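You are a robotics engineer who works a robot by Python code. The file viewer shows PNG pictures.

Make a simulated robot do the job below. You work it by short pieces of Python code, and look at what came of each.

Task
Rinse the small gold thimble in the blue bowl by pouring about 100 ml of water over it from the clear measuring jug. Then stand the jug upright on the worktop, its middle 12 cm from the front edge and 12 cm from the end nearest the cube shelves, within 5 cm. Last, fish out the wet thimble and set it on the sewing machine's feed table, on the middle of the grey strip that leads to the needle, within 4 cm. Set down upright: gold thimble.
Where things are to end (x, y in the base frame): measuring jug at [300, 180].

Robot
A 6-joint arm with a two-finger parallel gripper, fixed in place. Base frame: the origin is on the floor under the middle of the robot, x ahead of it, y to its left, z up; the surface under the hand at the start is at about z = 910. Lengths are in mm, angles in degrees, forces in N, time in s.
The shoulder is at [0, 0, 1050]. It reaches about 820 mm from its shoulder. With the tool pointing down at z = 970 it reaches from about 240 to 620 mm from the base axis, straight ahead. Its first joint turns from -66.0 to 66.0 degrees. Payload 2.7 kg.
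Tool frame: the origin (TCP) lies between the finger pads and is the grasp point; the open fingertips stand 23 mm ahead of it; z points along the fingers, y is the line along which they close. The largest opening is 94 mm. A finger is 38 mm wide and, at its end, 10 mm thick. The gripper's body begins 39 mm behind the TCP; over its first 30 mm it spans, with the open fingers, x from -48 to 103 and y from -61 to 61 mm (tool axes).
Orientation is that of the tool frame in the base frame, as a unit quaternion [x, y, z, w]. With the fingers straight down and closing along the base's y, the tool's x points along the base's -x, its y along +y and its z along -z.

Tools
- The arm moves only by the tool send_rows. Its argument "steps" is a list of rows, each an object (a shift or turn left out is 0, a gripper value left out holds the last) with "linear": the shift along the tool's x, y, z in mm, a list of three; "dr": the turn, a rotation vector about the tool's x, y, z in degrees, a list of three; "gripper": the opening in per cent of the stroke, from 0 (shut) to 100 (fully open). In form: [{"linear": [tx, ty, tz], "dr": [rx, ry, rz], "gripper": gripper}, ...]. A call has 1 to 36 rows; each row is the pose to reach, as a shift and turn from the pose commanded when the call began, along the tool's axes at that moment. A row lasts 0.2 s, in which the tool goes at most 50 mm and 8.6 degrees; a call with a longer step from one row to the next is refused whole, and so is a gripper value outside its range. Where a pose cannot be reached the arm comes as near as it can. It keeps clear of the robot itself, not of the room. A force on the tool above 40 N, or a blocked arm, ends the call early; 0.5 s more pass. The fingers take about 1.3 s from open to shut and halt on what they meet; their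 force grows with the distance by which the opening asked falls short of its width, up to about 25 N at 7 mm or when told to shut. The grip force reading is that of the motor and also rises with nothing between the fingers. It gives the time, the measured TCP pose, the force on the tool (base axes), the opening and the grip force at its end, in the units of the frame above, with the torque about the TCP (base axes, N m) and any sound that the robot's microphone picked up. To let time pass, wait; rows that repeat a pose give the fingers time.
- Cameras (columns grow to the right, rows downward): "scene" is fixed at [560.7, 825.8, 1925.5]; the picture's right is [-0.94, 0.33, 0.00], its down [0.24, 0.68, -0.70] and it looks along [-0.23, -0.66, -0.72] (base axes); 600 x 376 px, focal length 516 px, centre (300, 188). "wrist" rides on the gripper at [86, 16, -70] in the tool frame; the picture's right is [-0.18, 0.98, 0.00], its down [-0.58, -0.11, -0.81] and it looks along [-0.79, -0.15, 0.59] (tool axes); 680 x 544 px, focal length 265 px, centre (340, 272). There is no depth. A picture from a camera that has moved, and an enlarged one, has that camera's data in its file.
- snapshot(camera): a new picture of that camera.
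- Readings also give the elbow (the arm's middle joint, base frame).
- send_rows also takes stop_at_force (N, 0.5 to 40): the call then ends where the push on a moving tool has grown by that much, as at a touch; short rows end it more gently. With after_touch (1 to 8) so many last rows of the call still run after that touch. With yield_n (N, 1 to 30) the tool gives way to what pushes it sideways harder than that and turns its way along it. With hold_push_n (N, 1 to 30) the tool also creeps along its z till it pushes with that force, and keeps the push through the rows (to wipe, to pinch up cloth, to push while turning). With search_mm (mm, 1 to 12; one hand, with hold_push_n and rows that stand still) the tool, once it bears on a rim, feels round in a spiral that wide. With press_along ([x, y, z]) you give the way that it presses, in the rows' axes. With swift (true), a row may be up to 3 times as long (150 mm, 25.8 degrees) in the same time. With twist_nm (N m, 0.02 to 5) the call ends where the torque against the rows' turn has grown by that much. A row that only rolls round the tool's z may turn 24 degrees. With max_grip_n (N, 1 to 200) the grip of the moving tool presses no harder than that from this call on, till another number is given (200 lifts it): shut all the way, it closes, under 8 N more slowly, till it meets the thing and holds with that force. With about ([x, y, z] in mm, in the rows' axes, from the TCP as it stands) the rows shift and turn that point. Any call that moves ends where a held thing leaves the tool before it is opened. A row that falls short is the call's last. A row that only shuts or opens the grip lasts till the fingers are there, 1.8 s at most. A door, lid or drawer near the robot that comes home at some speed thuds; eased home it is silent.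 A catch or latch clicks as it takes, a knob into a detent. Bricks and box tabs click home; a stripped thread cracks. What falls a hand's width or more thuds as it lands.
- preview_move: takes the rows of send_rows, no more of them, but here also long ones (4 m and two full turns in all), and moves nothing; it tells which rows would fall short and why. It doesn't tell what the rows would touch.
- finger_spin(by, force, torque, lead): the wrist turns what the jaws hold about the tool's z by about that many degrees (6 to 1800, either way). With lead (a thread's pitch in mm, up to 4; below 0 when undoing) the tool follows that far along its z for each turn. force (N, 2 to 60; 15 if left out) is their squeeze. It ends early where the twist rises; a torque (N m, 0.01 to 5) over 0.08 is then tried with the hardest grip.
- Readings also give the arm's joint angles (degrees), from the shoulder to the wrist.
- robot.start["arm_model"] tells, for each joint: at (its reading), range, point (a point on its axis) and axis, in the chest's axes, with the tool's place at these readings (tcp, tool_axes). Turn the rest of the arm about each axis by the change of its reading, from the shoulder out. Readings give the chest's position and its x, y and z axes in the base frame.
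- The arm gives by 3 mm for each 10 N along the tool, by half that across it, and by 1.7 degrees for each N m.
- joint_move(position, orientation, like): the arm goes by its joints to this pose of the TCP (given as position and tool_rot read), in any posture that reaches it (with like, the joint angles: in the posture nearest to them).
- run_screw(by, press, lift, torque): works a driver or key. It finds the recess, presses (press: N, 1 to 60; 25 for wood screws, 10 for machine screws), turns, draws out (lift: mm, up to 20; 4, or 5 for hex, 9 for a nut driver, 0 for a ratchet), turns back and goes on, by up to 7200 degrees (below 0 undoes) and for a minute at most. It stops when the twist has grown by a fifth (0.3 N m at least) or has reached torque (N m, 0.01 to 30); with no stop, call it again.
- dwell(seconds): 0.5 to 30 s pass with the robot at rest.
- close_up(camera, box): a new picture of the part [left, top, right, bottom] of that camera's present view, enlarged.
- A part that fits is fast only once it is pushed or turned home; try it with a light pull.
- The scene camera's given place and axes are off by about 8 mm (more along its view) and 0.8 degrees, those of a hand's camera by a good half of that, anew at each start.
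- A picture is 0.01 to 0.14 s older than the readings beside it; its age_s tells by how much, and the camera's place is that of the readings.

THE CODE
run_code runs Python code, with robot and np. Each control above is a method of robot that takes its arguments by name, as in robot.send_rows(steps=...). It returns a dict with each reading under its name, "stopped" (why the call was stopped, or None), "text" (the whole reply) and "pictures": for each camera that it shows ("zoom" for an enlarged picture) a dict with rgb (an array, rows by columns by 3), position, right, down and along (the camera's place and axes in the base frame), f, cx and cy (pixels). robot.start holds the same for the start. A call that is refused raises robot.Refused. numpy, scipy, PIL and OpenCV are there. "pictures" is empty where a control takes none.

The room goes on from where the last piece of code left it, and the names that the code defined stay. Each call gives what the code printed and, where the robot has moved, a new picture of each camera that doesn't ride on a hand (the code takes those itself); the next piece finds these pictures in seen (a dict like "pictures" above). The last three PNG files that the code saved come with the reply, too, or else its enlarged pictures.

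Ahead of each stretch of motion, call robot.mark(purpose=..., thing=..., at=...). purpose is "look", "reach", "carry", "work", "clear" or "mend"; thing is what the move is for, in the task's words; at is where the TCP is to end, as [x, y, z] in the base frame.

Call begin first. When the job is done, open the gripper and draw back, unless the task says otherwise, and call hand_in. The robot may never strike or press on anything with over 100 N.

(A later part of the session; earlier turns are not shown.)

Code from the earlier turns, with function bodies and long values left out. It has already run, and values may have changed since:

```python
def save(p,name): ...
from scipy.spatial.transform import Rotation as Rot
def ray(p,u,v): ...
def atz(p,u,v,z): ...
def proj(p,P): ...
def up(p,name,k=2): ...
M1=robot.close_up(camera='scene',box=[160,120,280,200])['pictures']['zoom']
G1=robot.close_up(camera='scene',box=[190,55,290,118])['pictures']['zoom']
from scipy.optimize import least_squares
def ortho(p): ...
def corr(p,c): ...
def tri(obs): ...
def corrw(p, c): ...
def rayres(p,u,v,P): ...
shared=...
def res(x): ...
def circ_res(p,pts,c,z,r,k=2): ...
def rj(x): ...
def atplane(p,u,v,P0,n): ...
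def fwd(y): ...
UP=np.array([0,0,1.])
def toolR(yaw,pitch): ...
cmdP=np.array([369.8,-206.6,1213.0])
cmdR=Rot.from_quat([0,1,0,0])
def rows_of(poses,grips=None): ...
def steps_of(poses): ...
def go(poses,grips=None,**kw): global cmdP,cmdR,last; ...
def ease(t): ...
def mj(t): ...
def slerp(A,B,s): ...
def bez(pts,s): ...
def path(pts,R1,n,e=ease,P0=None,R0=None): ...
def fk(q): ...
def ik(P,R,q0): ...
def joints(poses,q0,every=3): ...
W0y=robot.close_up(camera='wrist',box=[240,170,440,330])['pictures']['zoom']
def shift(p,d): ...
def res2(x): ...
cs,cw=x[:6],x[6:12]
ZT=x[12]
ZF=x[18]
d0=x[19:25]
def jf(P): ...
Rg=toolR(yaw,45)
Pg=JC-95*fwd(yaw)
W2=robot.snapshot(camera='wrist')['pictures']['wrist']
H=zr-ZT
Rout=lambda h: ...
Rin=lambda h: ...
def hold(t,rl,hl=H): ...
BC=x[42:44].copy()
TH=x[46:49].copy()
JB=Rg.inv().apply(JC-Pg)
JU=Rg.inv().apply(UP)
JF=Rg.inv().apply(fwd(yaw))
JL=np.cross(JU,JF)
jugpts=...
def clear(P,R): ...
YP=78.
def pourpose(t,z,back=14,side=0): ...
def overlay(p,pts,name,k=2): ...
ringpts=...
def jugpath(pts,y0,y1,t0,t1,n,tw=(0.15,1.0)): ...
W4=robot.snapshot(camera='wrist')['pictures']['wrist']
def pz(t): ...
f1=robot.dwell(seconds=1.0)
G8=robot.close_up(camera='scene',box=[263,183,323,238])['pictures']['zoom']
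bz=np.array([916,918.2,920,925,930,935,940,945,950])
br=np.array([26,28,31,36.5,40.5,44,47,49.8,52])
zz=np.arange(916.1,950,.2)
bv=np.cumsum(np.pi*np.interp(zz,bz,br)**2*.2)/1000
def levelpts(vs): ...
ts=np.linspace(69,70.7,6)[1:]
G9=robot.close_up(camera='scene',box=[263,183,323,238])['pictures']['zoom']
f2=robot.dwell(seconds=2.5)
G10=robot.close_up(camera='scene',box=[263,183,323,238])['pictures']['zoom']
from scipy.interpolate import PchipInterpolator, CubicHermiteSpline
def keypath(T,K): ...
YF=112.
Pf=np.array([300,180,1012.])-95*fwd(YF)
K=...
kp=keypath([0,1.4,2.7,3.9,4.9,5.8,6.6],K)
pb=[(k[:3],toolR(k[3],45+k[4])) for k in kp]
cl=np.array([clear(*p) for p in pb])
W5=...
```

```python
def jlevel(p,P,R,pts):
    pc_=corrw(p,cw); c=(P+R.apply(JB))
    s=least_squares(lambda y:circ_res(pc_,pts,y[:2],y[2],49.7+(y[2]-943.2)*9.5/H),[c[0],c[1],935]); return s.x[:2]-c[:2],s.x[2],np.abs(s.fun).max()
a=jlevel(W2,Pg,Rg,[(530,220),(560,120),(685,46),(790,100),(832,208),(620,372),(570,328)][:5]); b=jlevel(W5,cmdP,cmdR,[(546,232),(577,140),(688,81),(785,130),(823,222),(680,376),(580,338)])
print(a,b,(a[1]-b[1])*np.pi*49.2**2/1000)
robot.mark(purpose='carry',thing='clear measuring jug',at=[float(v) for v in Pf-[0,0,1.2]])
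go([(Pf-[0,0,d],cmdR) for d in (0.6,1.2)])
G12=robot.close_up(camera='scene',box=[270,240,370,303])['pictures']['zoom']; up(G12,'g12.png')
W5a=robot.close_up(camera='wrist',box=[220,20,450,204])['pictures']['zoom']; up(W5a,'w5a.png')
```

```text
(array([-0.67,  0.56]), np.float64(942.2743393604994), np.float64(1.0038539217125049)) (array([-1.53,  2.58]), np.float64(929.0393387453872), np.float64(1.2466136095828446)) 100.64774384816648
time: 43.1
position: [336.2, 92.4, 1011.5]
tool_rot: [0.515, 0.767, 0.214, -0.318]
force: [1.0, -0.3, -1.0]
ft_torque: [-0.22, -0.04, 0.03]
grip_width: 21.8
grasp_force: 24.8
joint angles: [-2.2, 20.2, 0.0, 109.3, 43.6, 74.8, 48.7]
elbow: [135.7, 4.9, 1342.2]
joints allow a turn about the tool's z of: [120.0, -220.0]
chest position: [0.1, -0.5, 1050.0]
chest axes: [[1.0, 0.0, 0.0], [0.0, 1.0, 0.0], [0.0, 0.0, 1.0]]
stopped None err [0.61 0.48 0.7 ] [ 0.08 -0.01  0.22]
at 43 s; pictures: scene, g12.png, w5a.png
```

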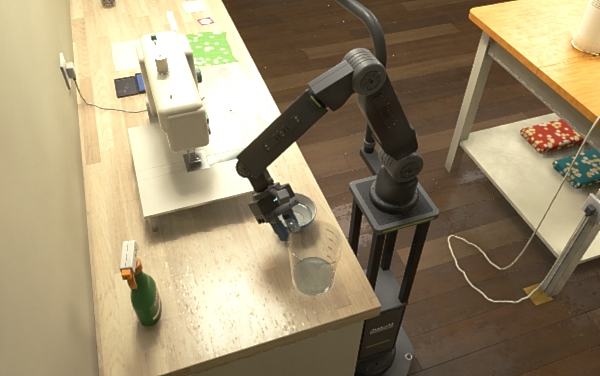

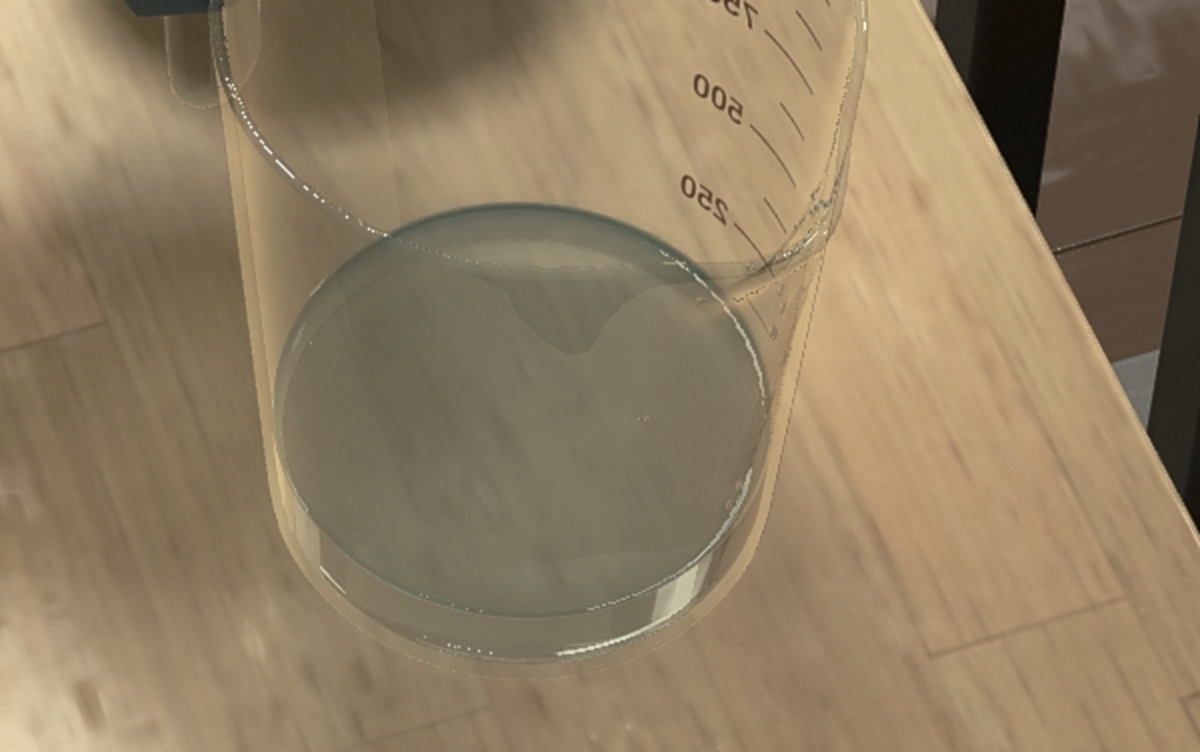

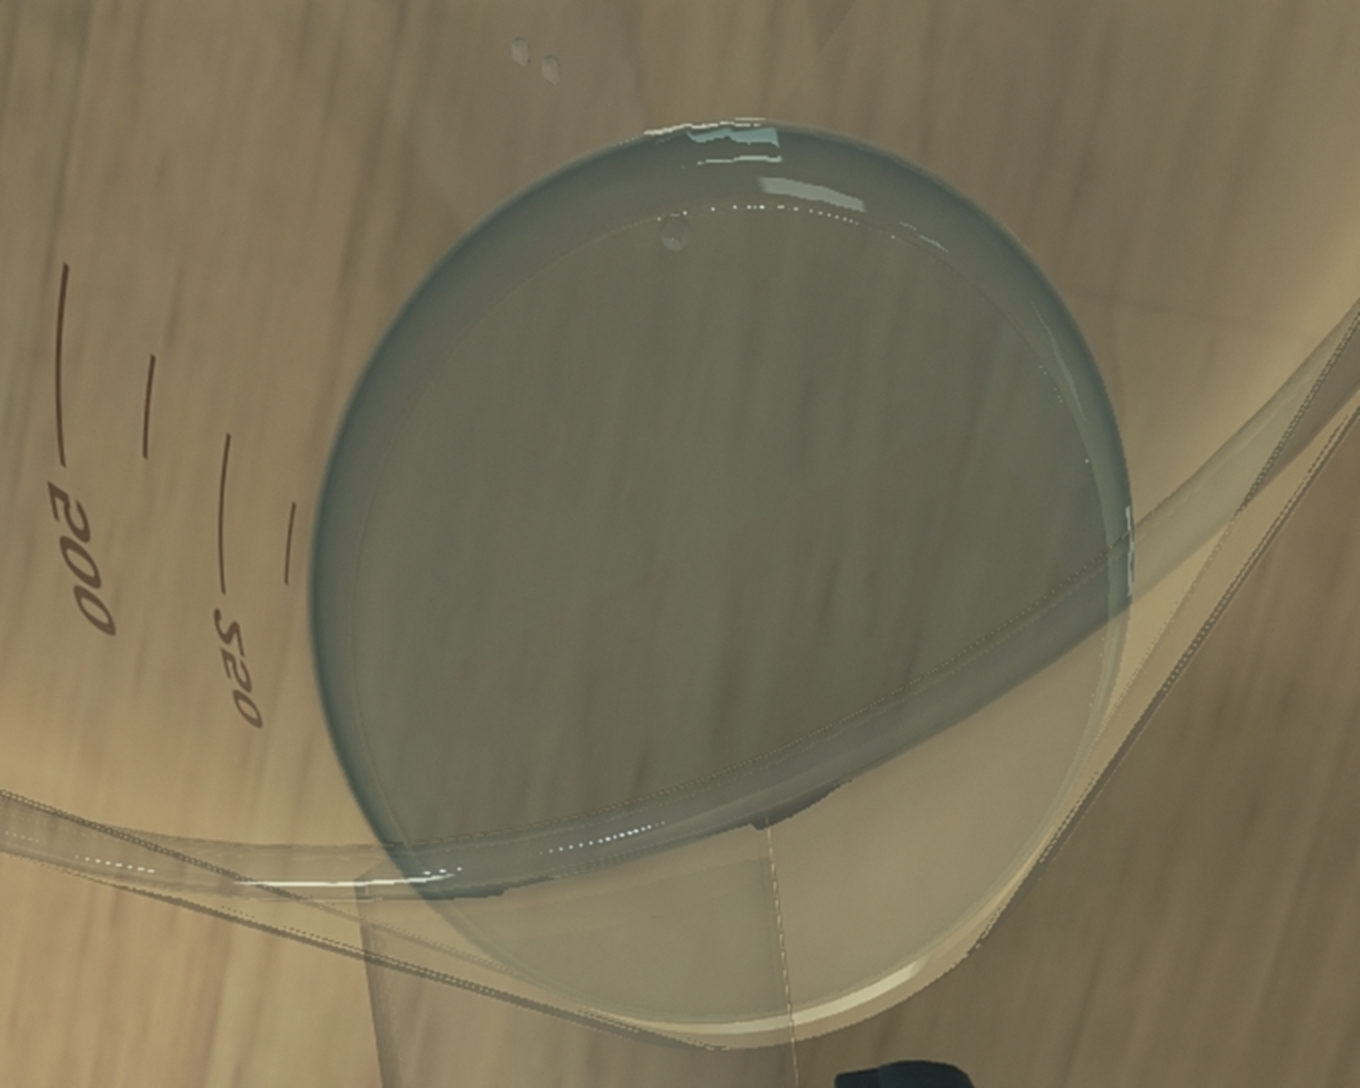

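```python
G1c=corr(G1,cs)
for uv in [(288,277),(235,48),(265,105)]:
    P=atplane(G1c,uv[0]/2,uv[1]/2,[369.8+48,0,0],np.array([1.,0,0])); print('box y,z',P[1]+206.6,1213-P[2])
for uv in [(170,300),(495,225)]: print('head',atplane(corr(M1,cs),uv[0]/2,uv[1]/2,[0,-190,0],np.array([0,1.,0])))
Wy=shift(corrw(W0y,cw),d0)
print('takeup',tri([(G1c,178/2,503/2),(Wy,410/2,788/2)]),'btn',tri([(corr(M1,cs),511/2,88/2),(Wy,740/2,313/2)]),'head low',atplane(Wy,650/2,230/2,[446,0,0],np.array([1.,0,0])))
SC=np.array([atz(corr(p,cs),u/2,v/2,ZF) for (p,u,v),_ in shared]); STRIP=SC[[1,2,5,6]].mean(0); print(SC,STRIP)
print([atz(corrw(W4,cw),u/2,v/2,ZF) for u,v in [(946,283),(945,351),(1311,159),(1254,261)]])
Pt=np.r_[TH[:2],949.5]
for yy in (130,150,165,180):
    R=toolR(yy,115); q=ik(Pt,R,[0,10,0,120,0,40,0]); print(yy,q.round(0),robot.preview_move(steps=rows_of([(Pt+[0,0,90],R),(Pt,R)]))['text'])
Ps=np.r_[STRIP[0]-5,STRIP[1],ZF+33.5]; R=toolR(180,115)
print(ik(Ps,R,[30,10,0,100,0,50,-20]).round(0),robot.preview_move(steps=rows_of([(Pt+[0,0,110],R),(Ps,R)]))['text'])
```

```text
box y,z 21.717176967170502 -50.398901904360855
box y,z -8.078650381634276 -83.10808754623508
box y,z 20.955610969912385 -87.80240971517105
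head [ 539.76 -190.   1068.63]
head [ 451.44 -190.   1070.7 ]
takeup (array([ 436.85, -252.04, 1169.75]), array([0., 0.])) btn (array([ 438.74, -213.02, 1097.02]), array([0.26, 0.26])) head low [ 446.   -227.05 1067.33]
[[ 347.76  -80.22  980.46]
 [ 347.93 -248.76  980.46]
 [ 347.79 -210.78  980.46]
 [ 457.62 -200.7   980.46]
 [ 457.66 -275.4   980.46]
 [ 457.29 -211.64  980.46]
 [ 457.21 -249.16  980.46]] [ 402.56 -230.09  980.46]
[array([ 346.9 , -211.57,  980.46]), array([ 347.22, -247.72,  980.46]), array([ 457.11, -211.5 ,  980.46]), array([ 457.03, -249.33,  980.46])]
130 [-19.   4.  -0. 151. -59.  27. 122.] would fall short: row 2 (row 2: joint 3 at its end (1 is at the shoulder); short by 46.0 mm and 0.0 degrees; another posture of the arm reaches the last pose)
150 [-12.   1.  -0. 156. -76.  17. 115.] would fall short: row 2 (row 2: joint 3 at its end (1 is at the shoulder); short by 79.0 mm and 0.0 degrees; another posture of the arm reaches the last pose)
165 [ -4.  -1.   0. 158. -97.   8. 114.] would fall short: row 2 (row 2: joint 3 at its end (1 is at the shoulder); short by 85.0 mm and 0.0 degrees; another posture of the arm reaches the last pose)
180 [  0.  -1.  -0. 158. -91.  -0.  91.] would fall short: row 2 (row 2: joint 3 at its end (1 is at the shoulder); short by 69.0 mm and 0.0 degrees; no clear posture reaches the last pose from here; it does with the tool turned by [-14.0, 0.0, -6.0] degrees about the base axes)
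[ 29.  18.  -0. 107.  21.  35. -44.] every row is in reach
at 43 s; pictures: scene
```

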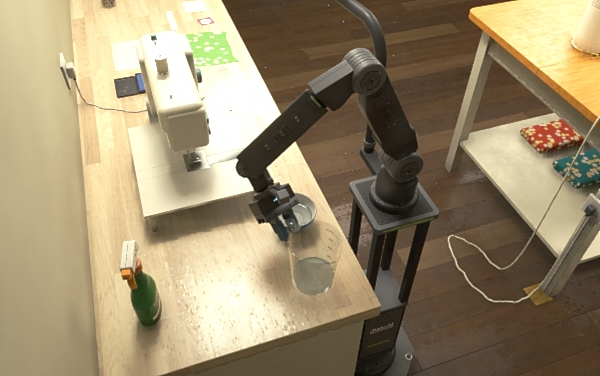

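```python
def boxpts(x0,x1,y0,y1,z0,z1,n=5):
    return np.array([[a,b,c] for a in np.linspace(x0,x1,n) for b in np.linspace(y0,y1,n) for c in np.linspace(z0,z1,n)])
def hand(w):
    o=[]
    for s in(1,-1):
        o+=[boxpts(-19,19,s*w/2,s*(w/2+10),3,23),boxpts(-19,19,s*w/2,s*(w/2+14),-25,4),boxpts(-21,21,s*w/2,s*(w/2+16),-39,-24)]
    o+=[boxpts(-28,28,-50,50,-95,-39,11),boxpts(-48,-28,-22,22,-90,-50),boxpts(66,103,-2,34,-92,-52),boxpts(28,90,0,30,-115,-80),boxpts(-40,40,-40,40,-200,-95)]
    return np.vstack(o)
pr=np.array([[0,916],[26,916],[28,918.2],[31,920],[36.5,925],[40.5,930],[44,935],[47,940],[52,950],[56,964.5],[60,964.5]])
prd=np.vstack([np.linspace(a,b,30) for a,b in zip(pr[:-1],pr[1:])])
from scipy.spatial import cKDTree
bt=cKDTree(prd); jt=cKDTree(np.vstack([Pf+toolR(YF,45).apply(jugpts),Pf+toolR(YF,45).apply([JB+h*JU-r*JF+s*JL for h in np.linspace(25,130,15) for r in(90,100) for s in(-11,11)])]))
def hclear(P,R,w):
    Q=P+R.apply(hand(w))
    b=bt.query(np.c_[np.linalg.norm(Q[:,:2]-BC,axis=1),Q[:,2]])[0].min()
    t=np.linalg.norm(np.maximum(np.c_[347-Q[:,0],Q[:,1]+79,Q[:,2]-ZF],0),axis=1).min()
    m=np.linalg.norm(np.maximum(np.c_[437-Q[:,0],Q[:,1]+180,1062-Q[:,2]],0),axis=1).min()
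    return [round(v,1) for v in (b,jt.query(Q)[0].min(),t,m,Q[:,2].min()-ZT)]
YT=260.;PT=115.
Rt=toolR(YT,PT); Pt=np.r_[TH[:2],949.5]; Ptp=Pt-Rt.apply([0,0,40])+[0,0,18]
K=[np.r_[cmdP,YF,45],np.r_[cmdP-cmdR.apply([0,0,50]),YF+4,48],[320,8,1055,186,84],np.r_[Ptp+[3,-3,12],YT-12,PT-4],np.r_[Ptp,YT,PT]]
kp=keypath([0,1.0,3.3,5.1,5.8],K); pr_=[(k[:3],toolR(k[3],k[4])) for k in kp]
gr=list(np.interp(np.arange(len(pr_)),[8,14],[48,34]))
print(steps_of(pr_)); print(np.array([hclear(*p,g*.94) for p,g in zip(pr_,gr)]).T); q=joints(pr_,last['joint angles'])
pin=path([Pt],Rt,7,P0=Ptp,R0=Rt); print(np.array([hclear(*p,32) for p in pin]).T); joints(pin,q)
print(robot.preview_move(steps=rows_of(pr_+pin))['text'])
```

```text
(np.float64(13.702955427640257), np.float64(8.58186816668057))
[[ 28.6  31.8  39.   47.2  51.8  53.3  54.8  56.5  58.4  59.8  60.9  61.8
   62.2  63.1  64.2  65.2  65.9  65.1  62.8  57.7  50.9  44.1  37.7  32.1
   27.8  24.9  23.1  22.7  22.6]
 [ 11.3  10.7  10.7  11.6   9.6   6.6   5.8   7.    8.   13.   12.1  18.1
   27.4  34.2  39.4  42.2  43.7  45.8  49.6  55.3  62.2  67.4  73.1  78.4
   81.8  83.   81.   79.   77.8]
 [ 94.5  96.1  97.5  97.7  97.   96.1  96.5  98.3 101.3  98.8  93.3  88.6
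   85.2  83.   81.9  80.9  80.2  78.4  75.   70.3  65.1  60.4  57.2  55.6
   55.4  54.3  54.1  53.7  51.9]
 [118.2 111.7 103.3  95.5  90.2  87.6  85.5  86.1  90.2  97.8 108.2 119.9
  131.9 143.  152.6 159.4 161.4 163.3 164.8 166.5 166.8 164.8 161.  156.3
  152.3 149.1 146.2 139.8 137.2]
 [ 74.3  82.5  92.6 101.5 106.1 107.6 108.9 110.2 111.4 112.6 113.7 114.9
  116.1 117.3 118.4 119.4 120.1 119.3 115.5 109.9 103.6  97.1  90.6  84.6
   79.4  75.1  70.3  66.3  64.6]]
0 [ 337.   89. 1014.] [ -2.  20.   0. 109.  43.  75.  49.] wrist [ 383.  -23. 1136.]
3 [ 347.   66. 1041.] [  0.  19.   0. 104.  39.  81.  50.] wrist [ 396.  -40. 1167.]
6 [ 347.   49. 1049.] [  0.  18.   0. 102.  32.  83.  47.] wrist [ 404.  -43. 1183.]
9 [ 341.   34. 1052.] [ -3.  17.  -0. 103.  21.  83.  38.] wrist [ 405.  -23. 1201.]
12 [ 331.   21. 1054.] [ -8.  11.  -0. 108.   9.  77.  24.] wrist [ 383.    3. 1217.]
15 [ 321.   10. 1055.] [-10.   4.   0. 117.   1.  67.   7.] wrist [ 344.   11. 1225.]
18 [ 311.   -2. 1049.] [ -8.  -2.  -0. 125.   1.  55. -16.] wrist [ 305.   -5. 1221.]
21 [ 299.  -13. 1034.] [ -2.  -5.  -0. 130.  12.  47. -53.] wrist [ 274.  -40. 1202.]
24 [ 291.  -19. 1018.] [  6.  -2.   0. 130.  26.  49. -89.] wrist [ 266.  -73. 1179.]
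27 [ 287.  -17. 1005.] [   9.    2.   -0.  129.   31.   53. -108.] wrist [ 273.  -87. 1162.]
28 [ 287.  -16. 1004.] [   9.    3.   -0.  129.   32.   53. -110.] wrist [ 274.  -88. 1160.]
[[ 22.   21.3  17.4  15.6  10.2   4.9   2.4]
 [ 76.8  73.4  69.4  66.9  63.7  60.2  59.2]
 [ 49.4  43.3  36.4  31.6  30.3  29.5  29.2]
 [137.3 137.6 138.  138.6 139.3 139.8 140. ]
 [ 61.6  53.9  43.3  31.7  21.1  13.4  10.4]]
0 [ 287.  -15. 1001.] [   9.    3.   -0.  129.   32.   53. -110.] wrist [ 274.  -87. 1157.]
3 [289.  -6. 971.] [   8.    7.    0.  130.   35.   47. -113.] wrist [ 276.  -78. 1127.]
6 [290.   1. 950.] [   7.   11.    0.  131.   38.   43. -116.] wrist [ 277.  -71. 1105.]
every row is in reach
at 43 s; pictures: scene
```

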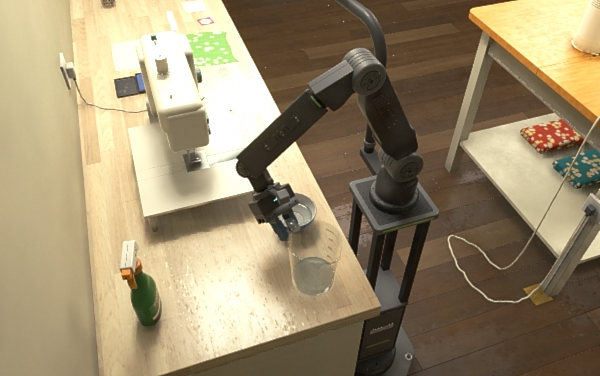

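```python
Pt=np.r_[TH[:2],951]
for yy in (205,215,225,235): print(yy,ik(Pt,toolR(yy,115),[7,11,0,131,38,43,-100]).round(0))
YT=225.
Rt=toolR(YT,PT); Ptp=Pt-Rt.apply([0,0,25])+[0,0,30]
Pw=cmdP-cmdR.apply([0,0,62])
K=[np.r_[cmdP,YF,45],np.r_[Pw,YF+3,48],[325,8,1058,170,82],np.r_[Ptp+[3,0,14],YT-10,PT-5],np.r_[Ptp,YT,PT]]
kp=keypath([0,1.0,2.9,4.5,5.2],K); pr_=[(k[:3],toolR(k[3],k[4])) for k in kp]
gr=list(np.interp(np.arange(len(pr_)),[6,12],[48,34]))
print(steps_of(pr_)); print(np.array([hclear(*p,g*.94) for p,g in zip(pr_,gr)]).T); q=joints(pr_,last['joint angles'])
pin=path([Pt],Rt,7,P0=Ptp,R0=Rt); print(np.array([hclear(*p,32) for p in pin]).T); q=joints(pin,q); print(np.array(fk(q)[2]))
print(robot.preview_move(steps=rows_of(pr_+pin))['text'])
```

```text
205 [ -2.   2.  -0. 143.  38.  15. -58.]
215 [  1.   3.  -0. 140.  44.  21. -76.]
225 [  4.   5.   0. 138.  45.  27. -88.]
235 [  5.   6.   0. 136.  44.  32. -97.]
(np.float64(17.30604792172209), np.float64(8.598166682144639))
[[ 28.9  34.   44.6  55.3  60.3  61.1  62.   63.   64.   64.7  65.4  65.9
   66.6  67.6  68.3  67.   64.3  60.4  53.7  46.2  39.7  34.7  31.3  28.5
   26.8  26.3]
 [ 11.2  10.7  10.4  12.4  15.4  16.   17.4  17.9  20.3  21.7  23.8  30.
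   38.   43.5  46.8  48.6  48.8  49.9  53.4  57.5  60.3  63.1  65.1  66.9
   68.2  68.8]
 [ 94.7  96.6  98.   98.6  98.4  97.4  98.  100.3  99.2  92.8  87.6  83.8
   81.5  79.8  78.8  77.2  75.2  73.4  71.8  70.7  70.2  70.2  70.3  70.3
   69.   68.6]
 [117.4 109.   98.4  88.4  82.   79.5  78.5  79.7  85.3  94.7 106.6 119.3
  131.4 142.  151.  159.9 163.5 166.4 169.7 173.  176.  178.4 180.1 181.4
  181.9 181.8]
 [ 75.3  85.9  98.7 109.6 114.6 115.3 115.9 116.5 117.2 117.9 118.8 119.8
  120.8 121.8 122.5 121.3 117.2 110.4 102.9  95.3  88.1  81.9  76.7  71.2
   66.5  64.5]]
0 [ 337.   89. 1015.] [ -2.  20.  -0. 109.  43.  75.  49.] wrist [ 383.  -24. 1137.]
3 [ 350.   59. 1050.] [  1.  18.  -0. 103.  38.  82.  51.] wrist [ 398.  -48. 1176.]
6 [ 350.   40. 1056.] [  1.  18.   0. 101.  32.  84.  48.] wrist [ 404.  -52. 1191.]
9 [ 342.   24. 1057.] [ -3.  15.   0. 103.  19.  82.  38.] wrist [ 401.  -27. 1211.]
12 [ 331.   12. 1058.] [ -7.   9.  -0. 111.   6.  73.  24.] wrist [ 369.   -1. 1225.]
15 [ 318.    4. 1055.] [ -9.   1.   0. 120.   0.  61.  10.] wrist [ 325.    4. 1227.]
18 [ 300.   -3. 1039.] [ -8.  -7.   0. 132.   2.  46. -11.] wrist [ 273.  -12. 1209.]
21 [ 286.   -7. 1020.] [ -2.  -9.  -0. 137.  16.  36. -43.] wrist [ 239.  -37. 1183.]
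24 [ 283.   -7. 1006.] [  4.  -6.   0. 138.  31.  36. -71.] wrist [ 231.  -56. 1162.]
25 [ 282.   -7. 1004.] [  4.  -6.  -0. 138.  33.  36. -74.] wrist [ 231.  -58. 1160.]
[[ 25.6  24.4  19.8  17.1  11.4   6.2   3.8]
 [ 68.2  66.5  63.7  62.4  60.3  58.2  57.4]
 [ 68.   66.6  59.8  53.6  49.5  47.6  47.2]
 [181.8 181.8 181.8 181.8 181.9 182.3 182.5]
 [ 61.6  54.1  43.8  32.6  22.3  14.8  11.9]]
0 [ 283.   -6. 1001.] [  4.  -5.   0. 138.  33.  35. -75.] wrist [ 231.  -58. 1157.]
3 [287.  -2. 972.] [  4.   0.  -0. 139.  39.  30. -81.] wrist [ 235.  -54. 1128.]
6 [290.   1. 951.] [  4.   5.  -0. 138.  45.  27. -88.] wrist [ 238.  -51. 1107.]
[[   0.      0.    933.  ]
 [   0.      0.   1050.  ]
 [   7.89   -0.54 1145.65]
 [  54.15   -3.69 1366.66]
 [ 137.93   -9.39 1301.59]
 [ 238.35  -50.78 1106.88]
 [ 257.78  -31.35 1047.97]]
every row is in reach
at 43 s; pictures: scene
```

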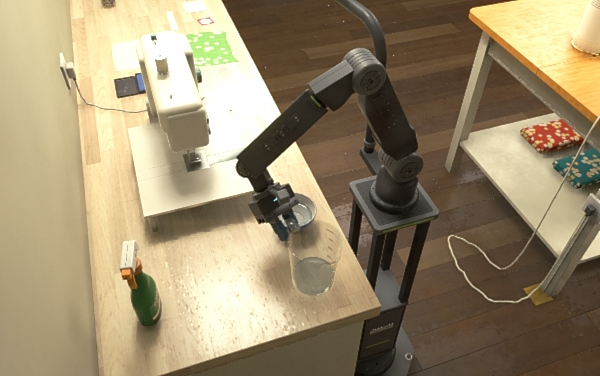

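```python
robot.mark(purpose='clear',thing='clear measuring jug',at=[float(v) for v in Pw])
p0=[(cmdP.copy(),cmdR)]+path([Pw],toolR(YF+3,48),5)
go(p0,[48]*6)
K=[np.r_[Pw,YF+3,48],[325,8,1058,170,82],np.r_[Ptp+[3,0,14],YT-10,PT-5],np.r_[Ptp,YT,PT]]
kp=keypath([0,2.1,3.7,4.4],K); pr_=[(k[:3],toolR(k[3],k[4])) for k in kp]
gr=list(np.interp(np.arange(len(pr_)),[1,7],[48,34]))
cl=np.array([hclear(*p,g*.94) for p,g in zip(pr_,gr)]); print(steps_of(pr_),cl.min(0)); assert cl.min()>10
robot.mark(purpose='reach',thing='gold thimble',at=[float(v) for v in Pt])
go(pr_,gr)
W6=robot.snapshot(camera='wrist')['pictures']['wrist']; up(W6,'w6.png')
u,v=proj(corrw(W6,cw),TH); print(u,v)
W6a=robot.close_up(camera='wrist',box=[int(u-75),int(v-60),int(u+75),int(v+60)])['pictures']['zoom']
thp=np.array([TH]+[TH+5*fwd(a) for a in range(0,360,45)])
overlay(corrw(W6a,cw),thp,'w6a.png')
G13=robot.close_up(camera='scene',box=[245,165,365,305])['pictures']['zoom']
overlay(corr(G13,cs),np.r_[Pf+toolR(YF,45).apply(ringpts),[TH]],'g13.png')
```

```text
time: 45.1
position: [351.7, 50.8, 1054.9]
tool_rot: [0.501, 0.786, 0.194, -0.305]
force: [0.1, 0.4, -0.3]
ft_torque: [0.0, 0.01, -0.01]
grip_width: 45.2
grasp_force: 0.1
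joint angles: [2.2, 18.2, 0.0, 102.2, 37.0, 83.6, 50.6]
elbow: [125.9, -5.6, 1344.4]
joints allow a turn about the tool's z of: [120.0, -220.0]
chest position: [0.1, -0.5, 1050.0]
chest axes: [[1.0, 0.0, 0.0], [0.0, 1.0, 0.0], [0.0, 0.0, 1.0]]
stopped None err [-0.31 -0.47  0.26] [ 0.34  0.2  -0.01]
(np.float64(9.217344553419547), np.float64(8.17818271545842)) [26.3 12.2 68.6 82.3 64.5]
time: 50.0
position: [281.9, -6.0, 1004.5]
tool_rot: [-0.376, 0.901, 0.082, 0.201]
force: [1.0, 0.1, 0.0]
ft_torque: [0.01, 0.03, 0.0]
grip_width: 32.0
grasp_force: 0.1
joint angles: [4.2, -6.2, 0.0, 137.7, 32.9, 36.1, -74.3]
elbow: [-3.3, -3.2, 1372.4]
joints allow a turn about the tool's z of: [240.0, -90.0]
chest position: [0.1, -0.5, 1050.0]
chest axes: [[1.0, 0.0, 0.0], [0.0, 1.0, 0.0], [0.0, 0.0, 1.0]]
stopped None err [-0.39  0.83  0.84] [-0.09 -0.19  0.26]
335.85124190066864 156.30271641085096
at 50 s; pictures: scene, w6.png, w6a.png, g13.png
```

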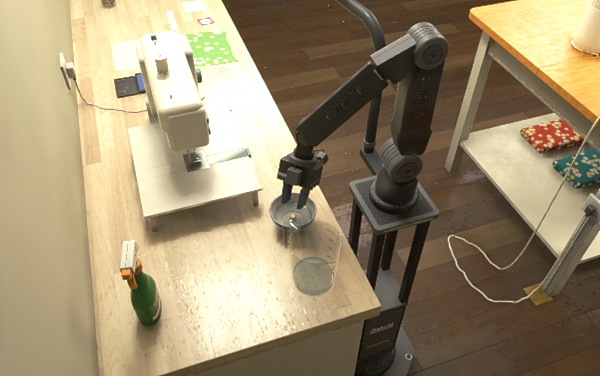

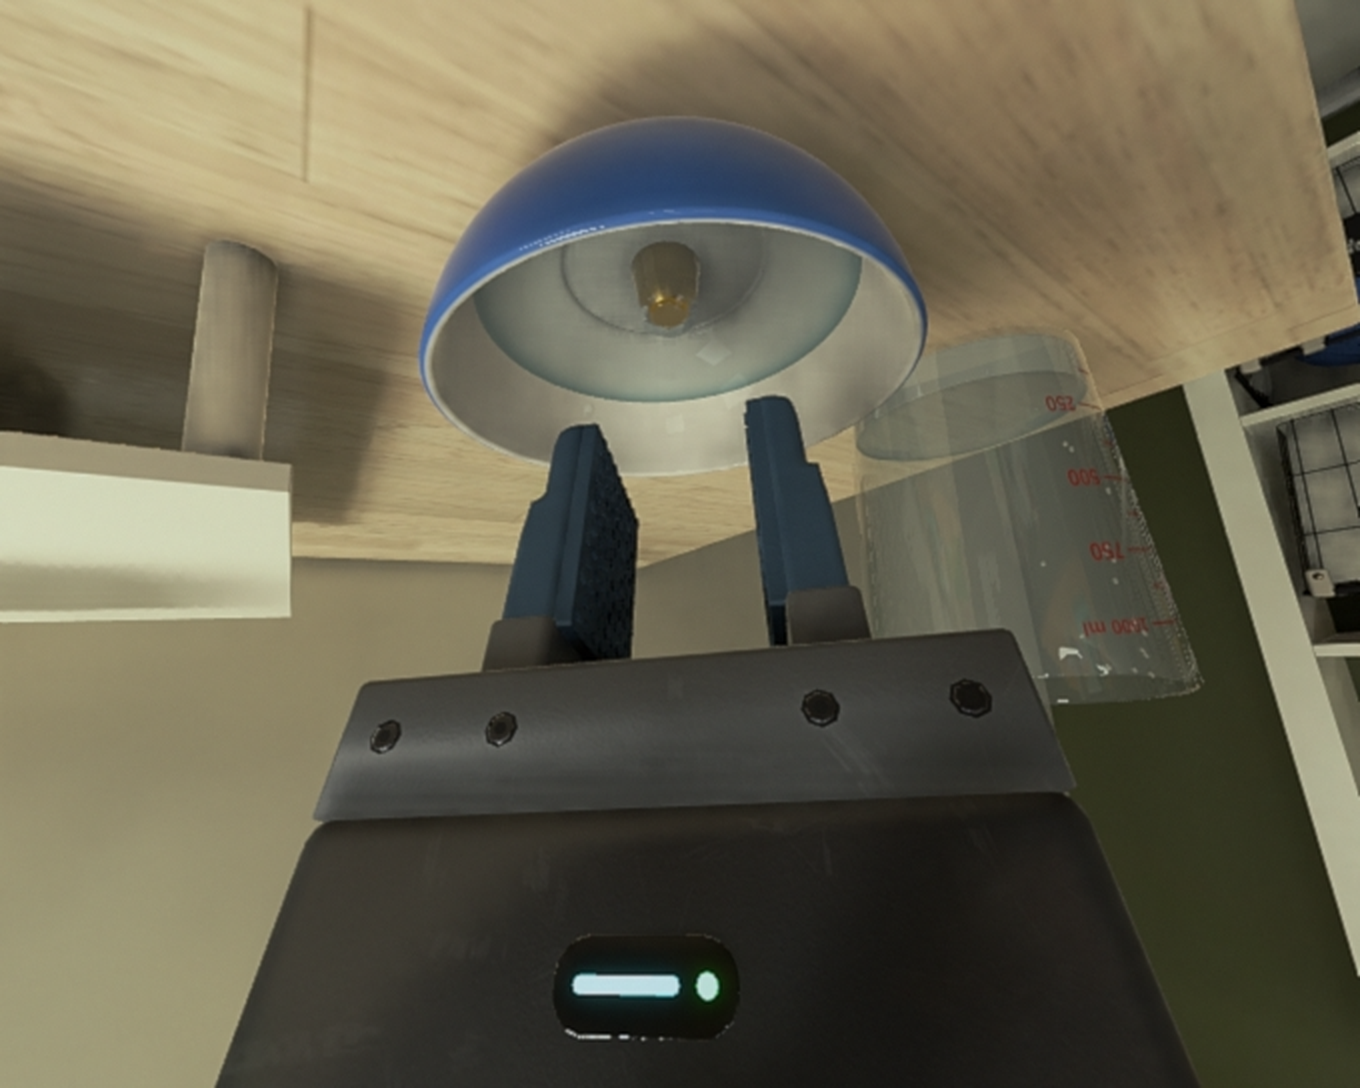

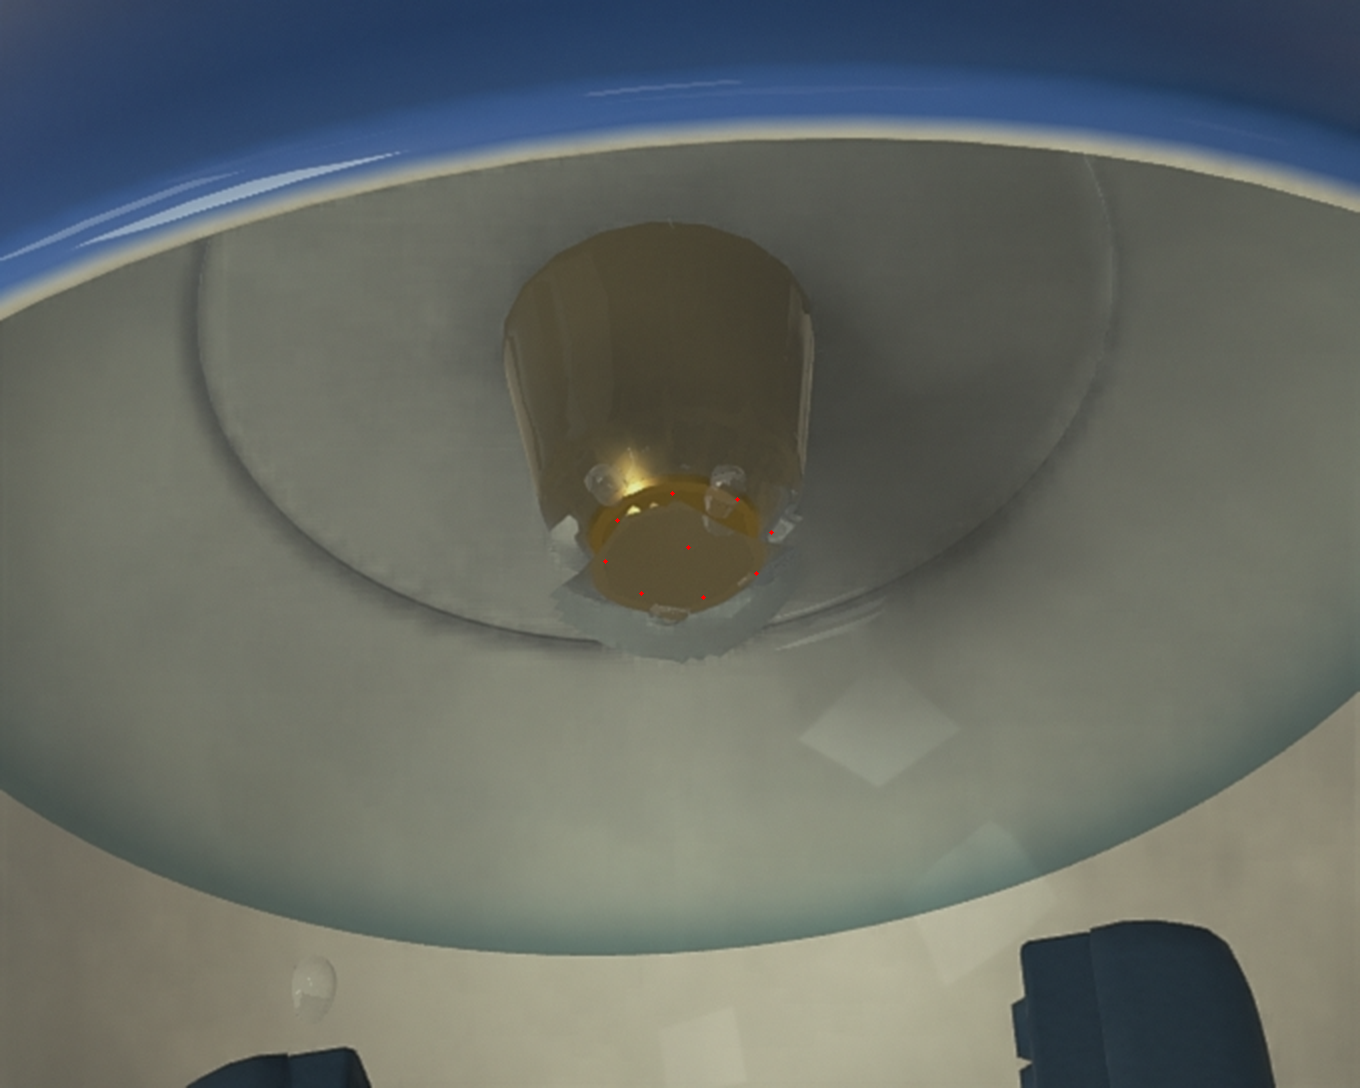

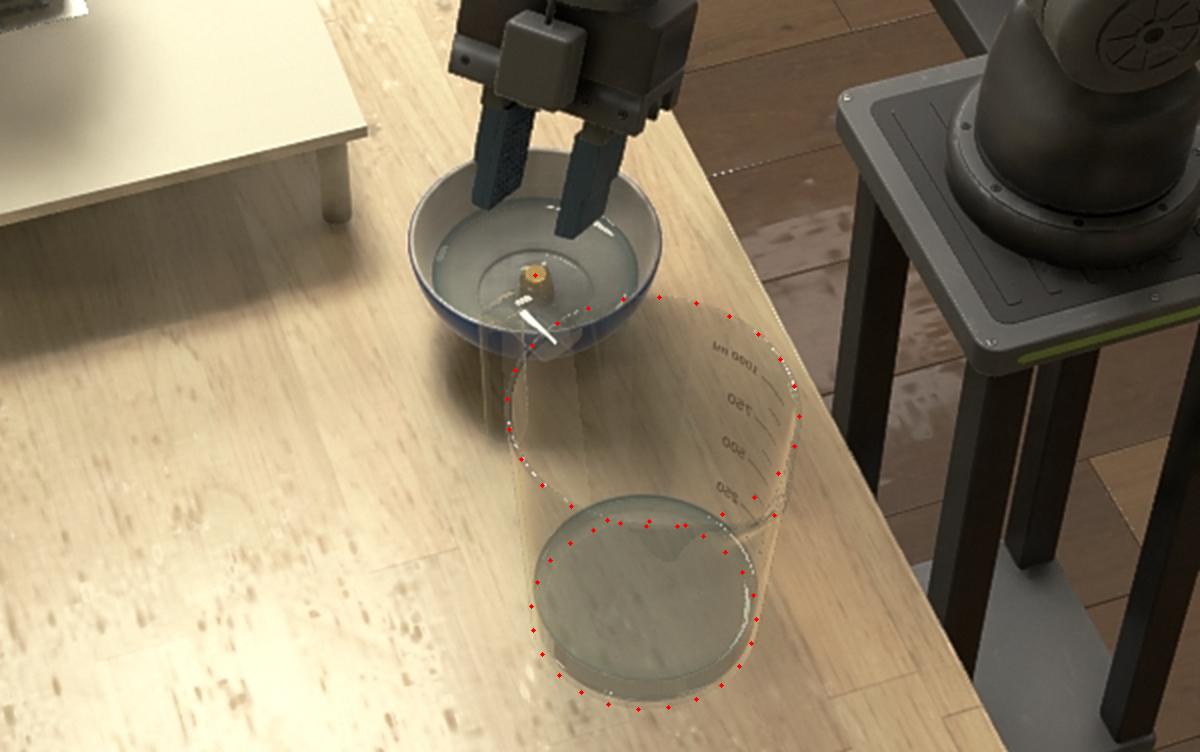

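```python
X=atz(corrw(W6a,cw),677/2,558/2,TH[2]+0.5); print(X)
Pt=np.r_[(X[:2]+TH[:2])/2,951.]
robot.mark(purpose='reach',thing='gold thimble',at=[float(v) for v in Pt])
pin=path([Pt],Rt,8)+[(Pt,Rt)]
go(pin,[34]*8+[0],max_grip_n=12)
W7=robot.close_up(camera='wrist',box=[190,140,490,380])['pictures']['zoom']; up(W7,'w7.png')
G14=robot.close_up(camera='scene',box=[250,170,340,240])['pictures']['zoom']; up(G14,'g14.png')
```

```text
[290.37   0.24 939.  ]
time: 53.7
position: [289.5, 0.1, 951.6]
tool_rot: [-0.376, 0.901, 0.082, 0.201]
force: [-0.3, -0.5, 0.7]
ft_torque: [-0.02, 0.01, 0.01]
grip_width: 16.2
grasp_force: 11.8
joint angles: [3.9, 4.6, 0.0, 138.5, 44.7, 26.8, -87.7]
elbow: [54.6, -5.1, 1364.9]
joints allow a turn about the tool's z of: [260.0, -80.0]
chest position: [0.1, -0.5, 1050.0]
chest axes: [[1.0, 0.0, 0.0], [0.0, 1.0, 0.0], [0.0, 0.0, 1.0]]
stopped None err [-0.56 -0.34  0.6 ] [-0.09 -0.19  0.26]
at 54 s; pictures: scene, w7.png, g14.png
```

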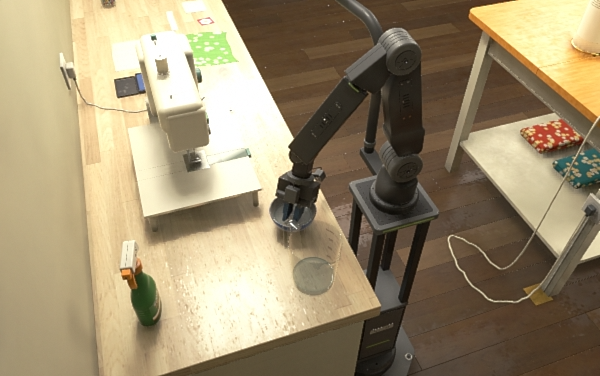

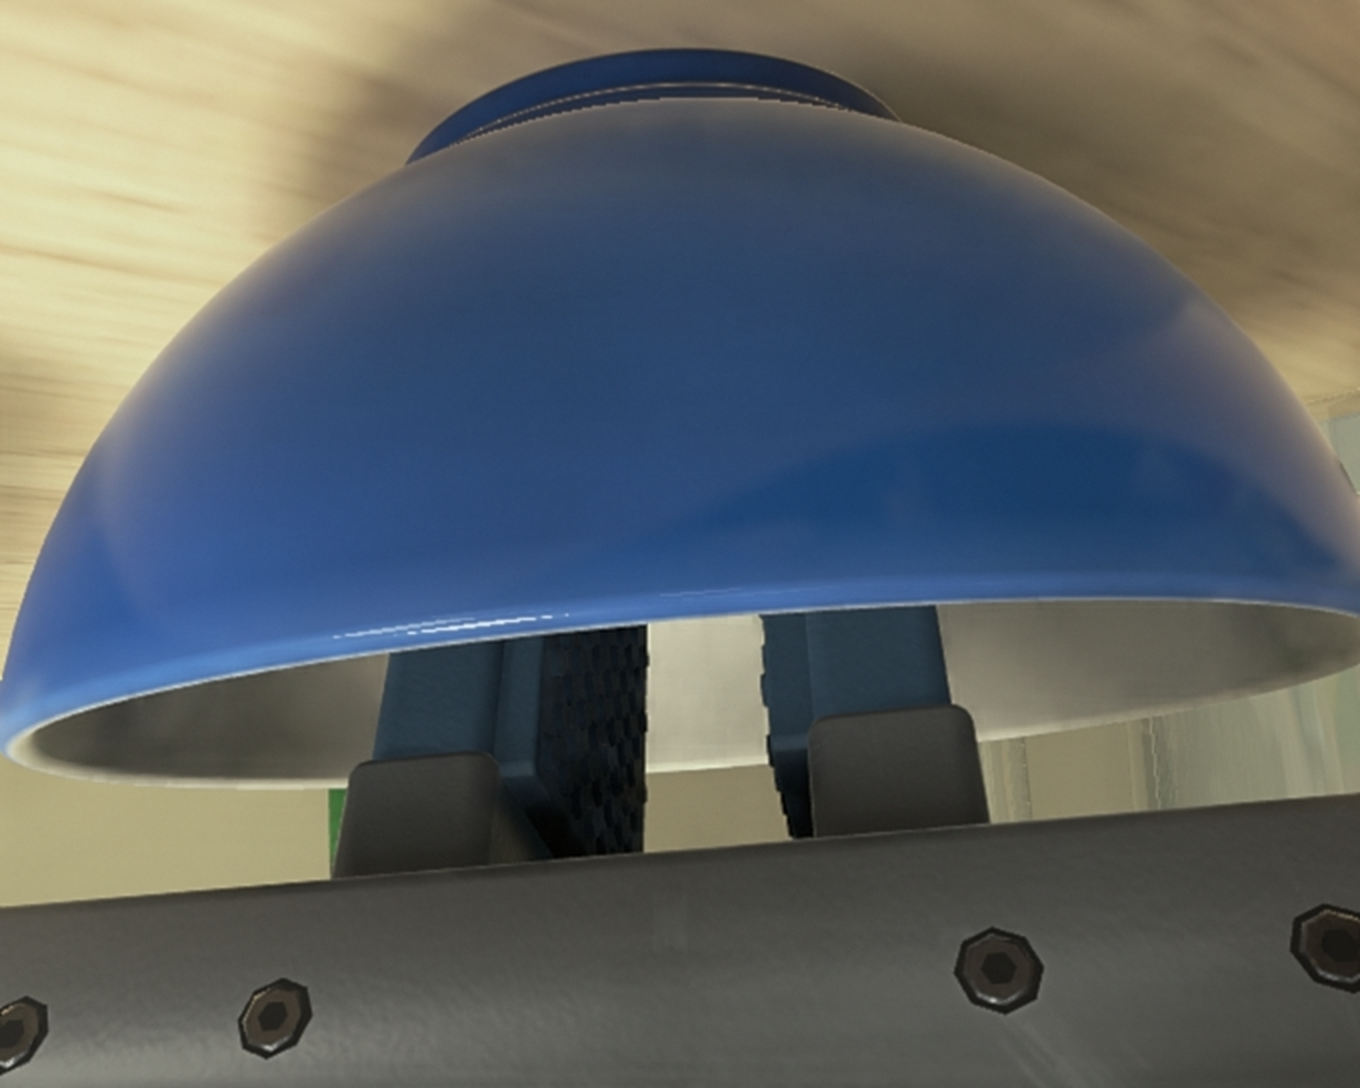

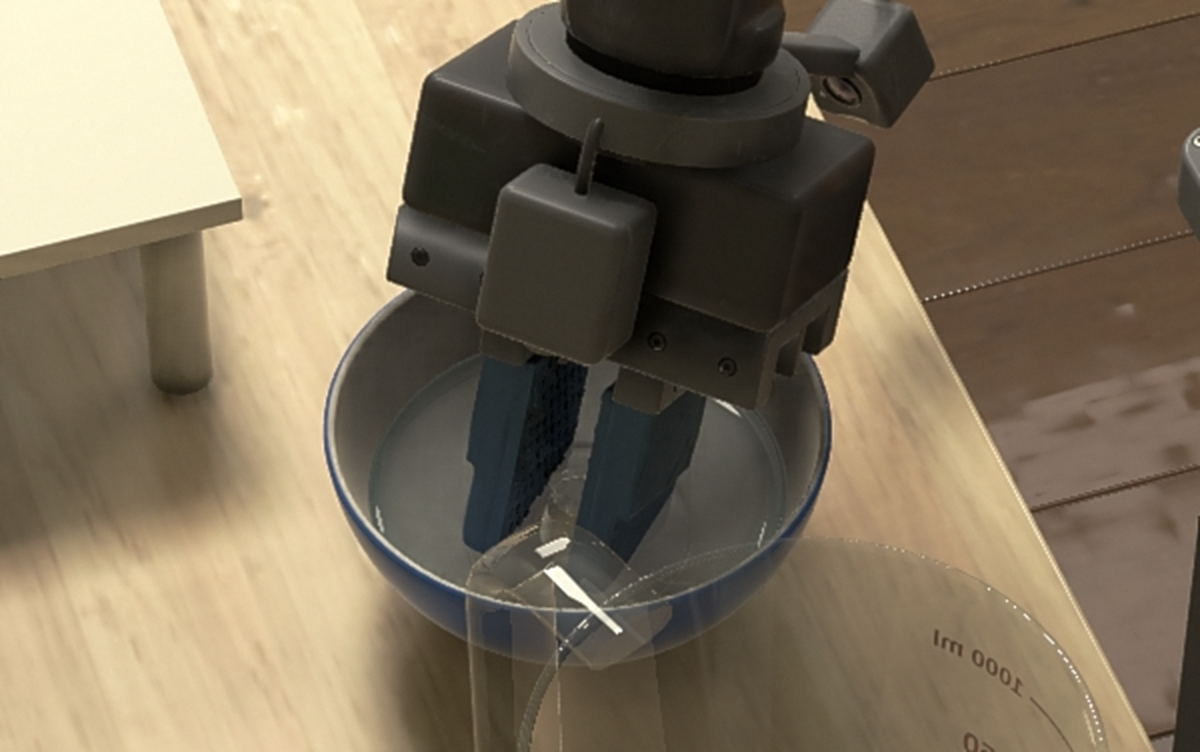

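```python
TB=Rt.inv().apply([0,0,916-951.]); TU=Rt.inv().apply(UP)
thm=np.array([Rt.inv().apply(np.array([0,0,z-951.])+r*fwd(a)) for z,r in((916,9.2),(938.7,5)) for a in range(0,360,30)])
Rs=toolR(180,PT); Ps=np.r_[STRIP[0]-2.5,STRIP[1],ZF+35]
robot.mark(purpose='carry',thing='gold thimble',at=[float(v) for v in Ps])
go(path([Pt+[0,0,72]],Rt,9))
W8=robot.close_up(camera='wrist',box=[240,140,440,300])['pictures']['zoom']
Pm=np.array(last['position']);Rm=Rot.from_quat(last['tool_rot'])
overlay(corrw(W8,cw),W8['position']+Rm.apply(thm-[86,16,-70]),'w8.png')
G15=robot.close_up(camera='scene',box=[250,165,340,240])['pictures']['zoom']; overlay(corr(G15,cs),cmdP+cmdR.apply(thm),'g15.png')
```

```text
time: 55.8
position: [289.4, 1.4, 1023.4]
tool_rot: [-0.375, 0.901, 0.082, 0.201]
force: [-0.5, 0.4, 0.0]
ft_torque: [0.0, 0.03, 0.03]
grip_width: 16.1
grasp_force: 11.8
joint angles: [2.0, -8.0, 0.0, 135.5, 29.5, 38.7, -68.2]
elbow: [-18.8, 0.6, 1371.1]
joints allow a turn about the tool's z of: [240.0, -100.0]
chest position: [0.1, -0.5, 1050.0]
chest axes: [[1.0, 0.0, 0.0], [0.0, 1.0, 0.0], [0.0, 0.0, 1.0]]
stopped None err [-0.66  0.96  0.4 ] [-0.06 -0.18  0.16]
at 56 s; pictures: scene, w8.png, g15.png
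```

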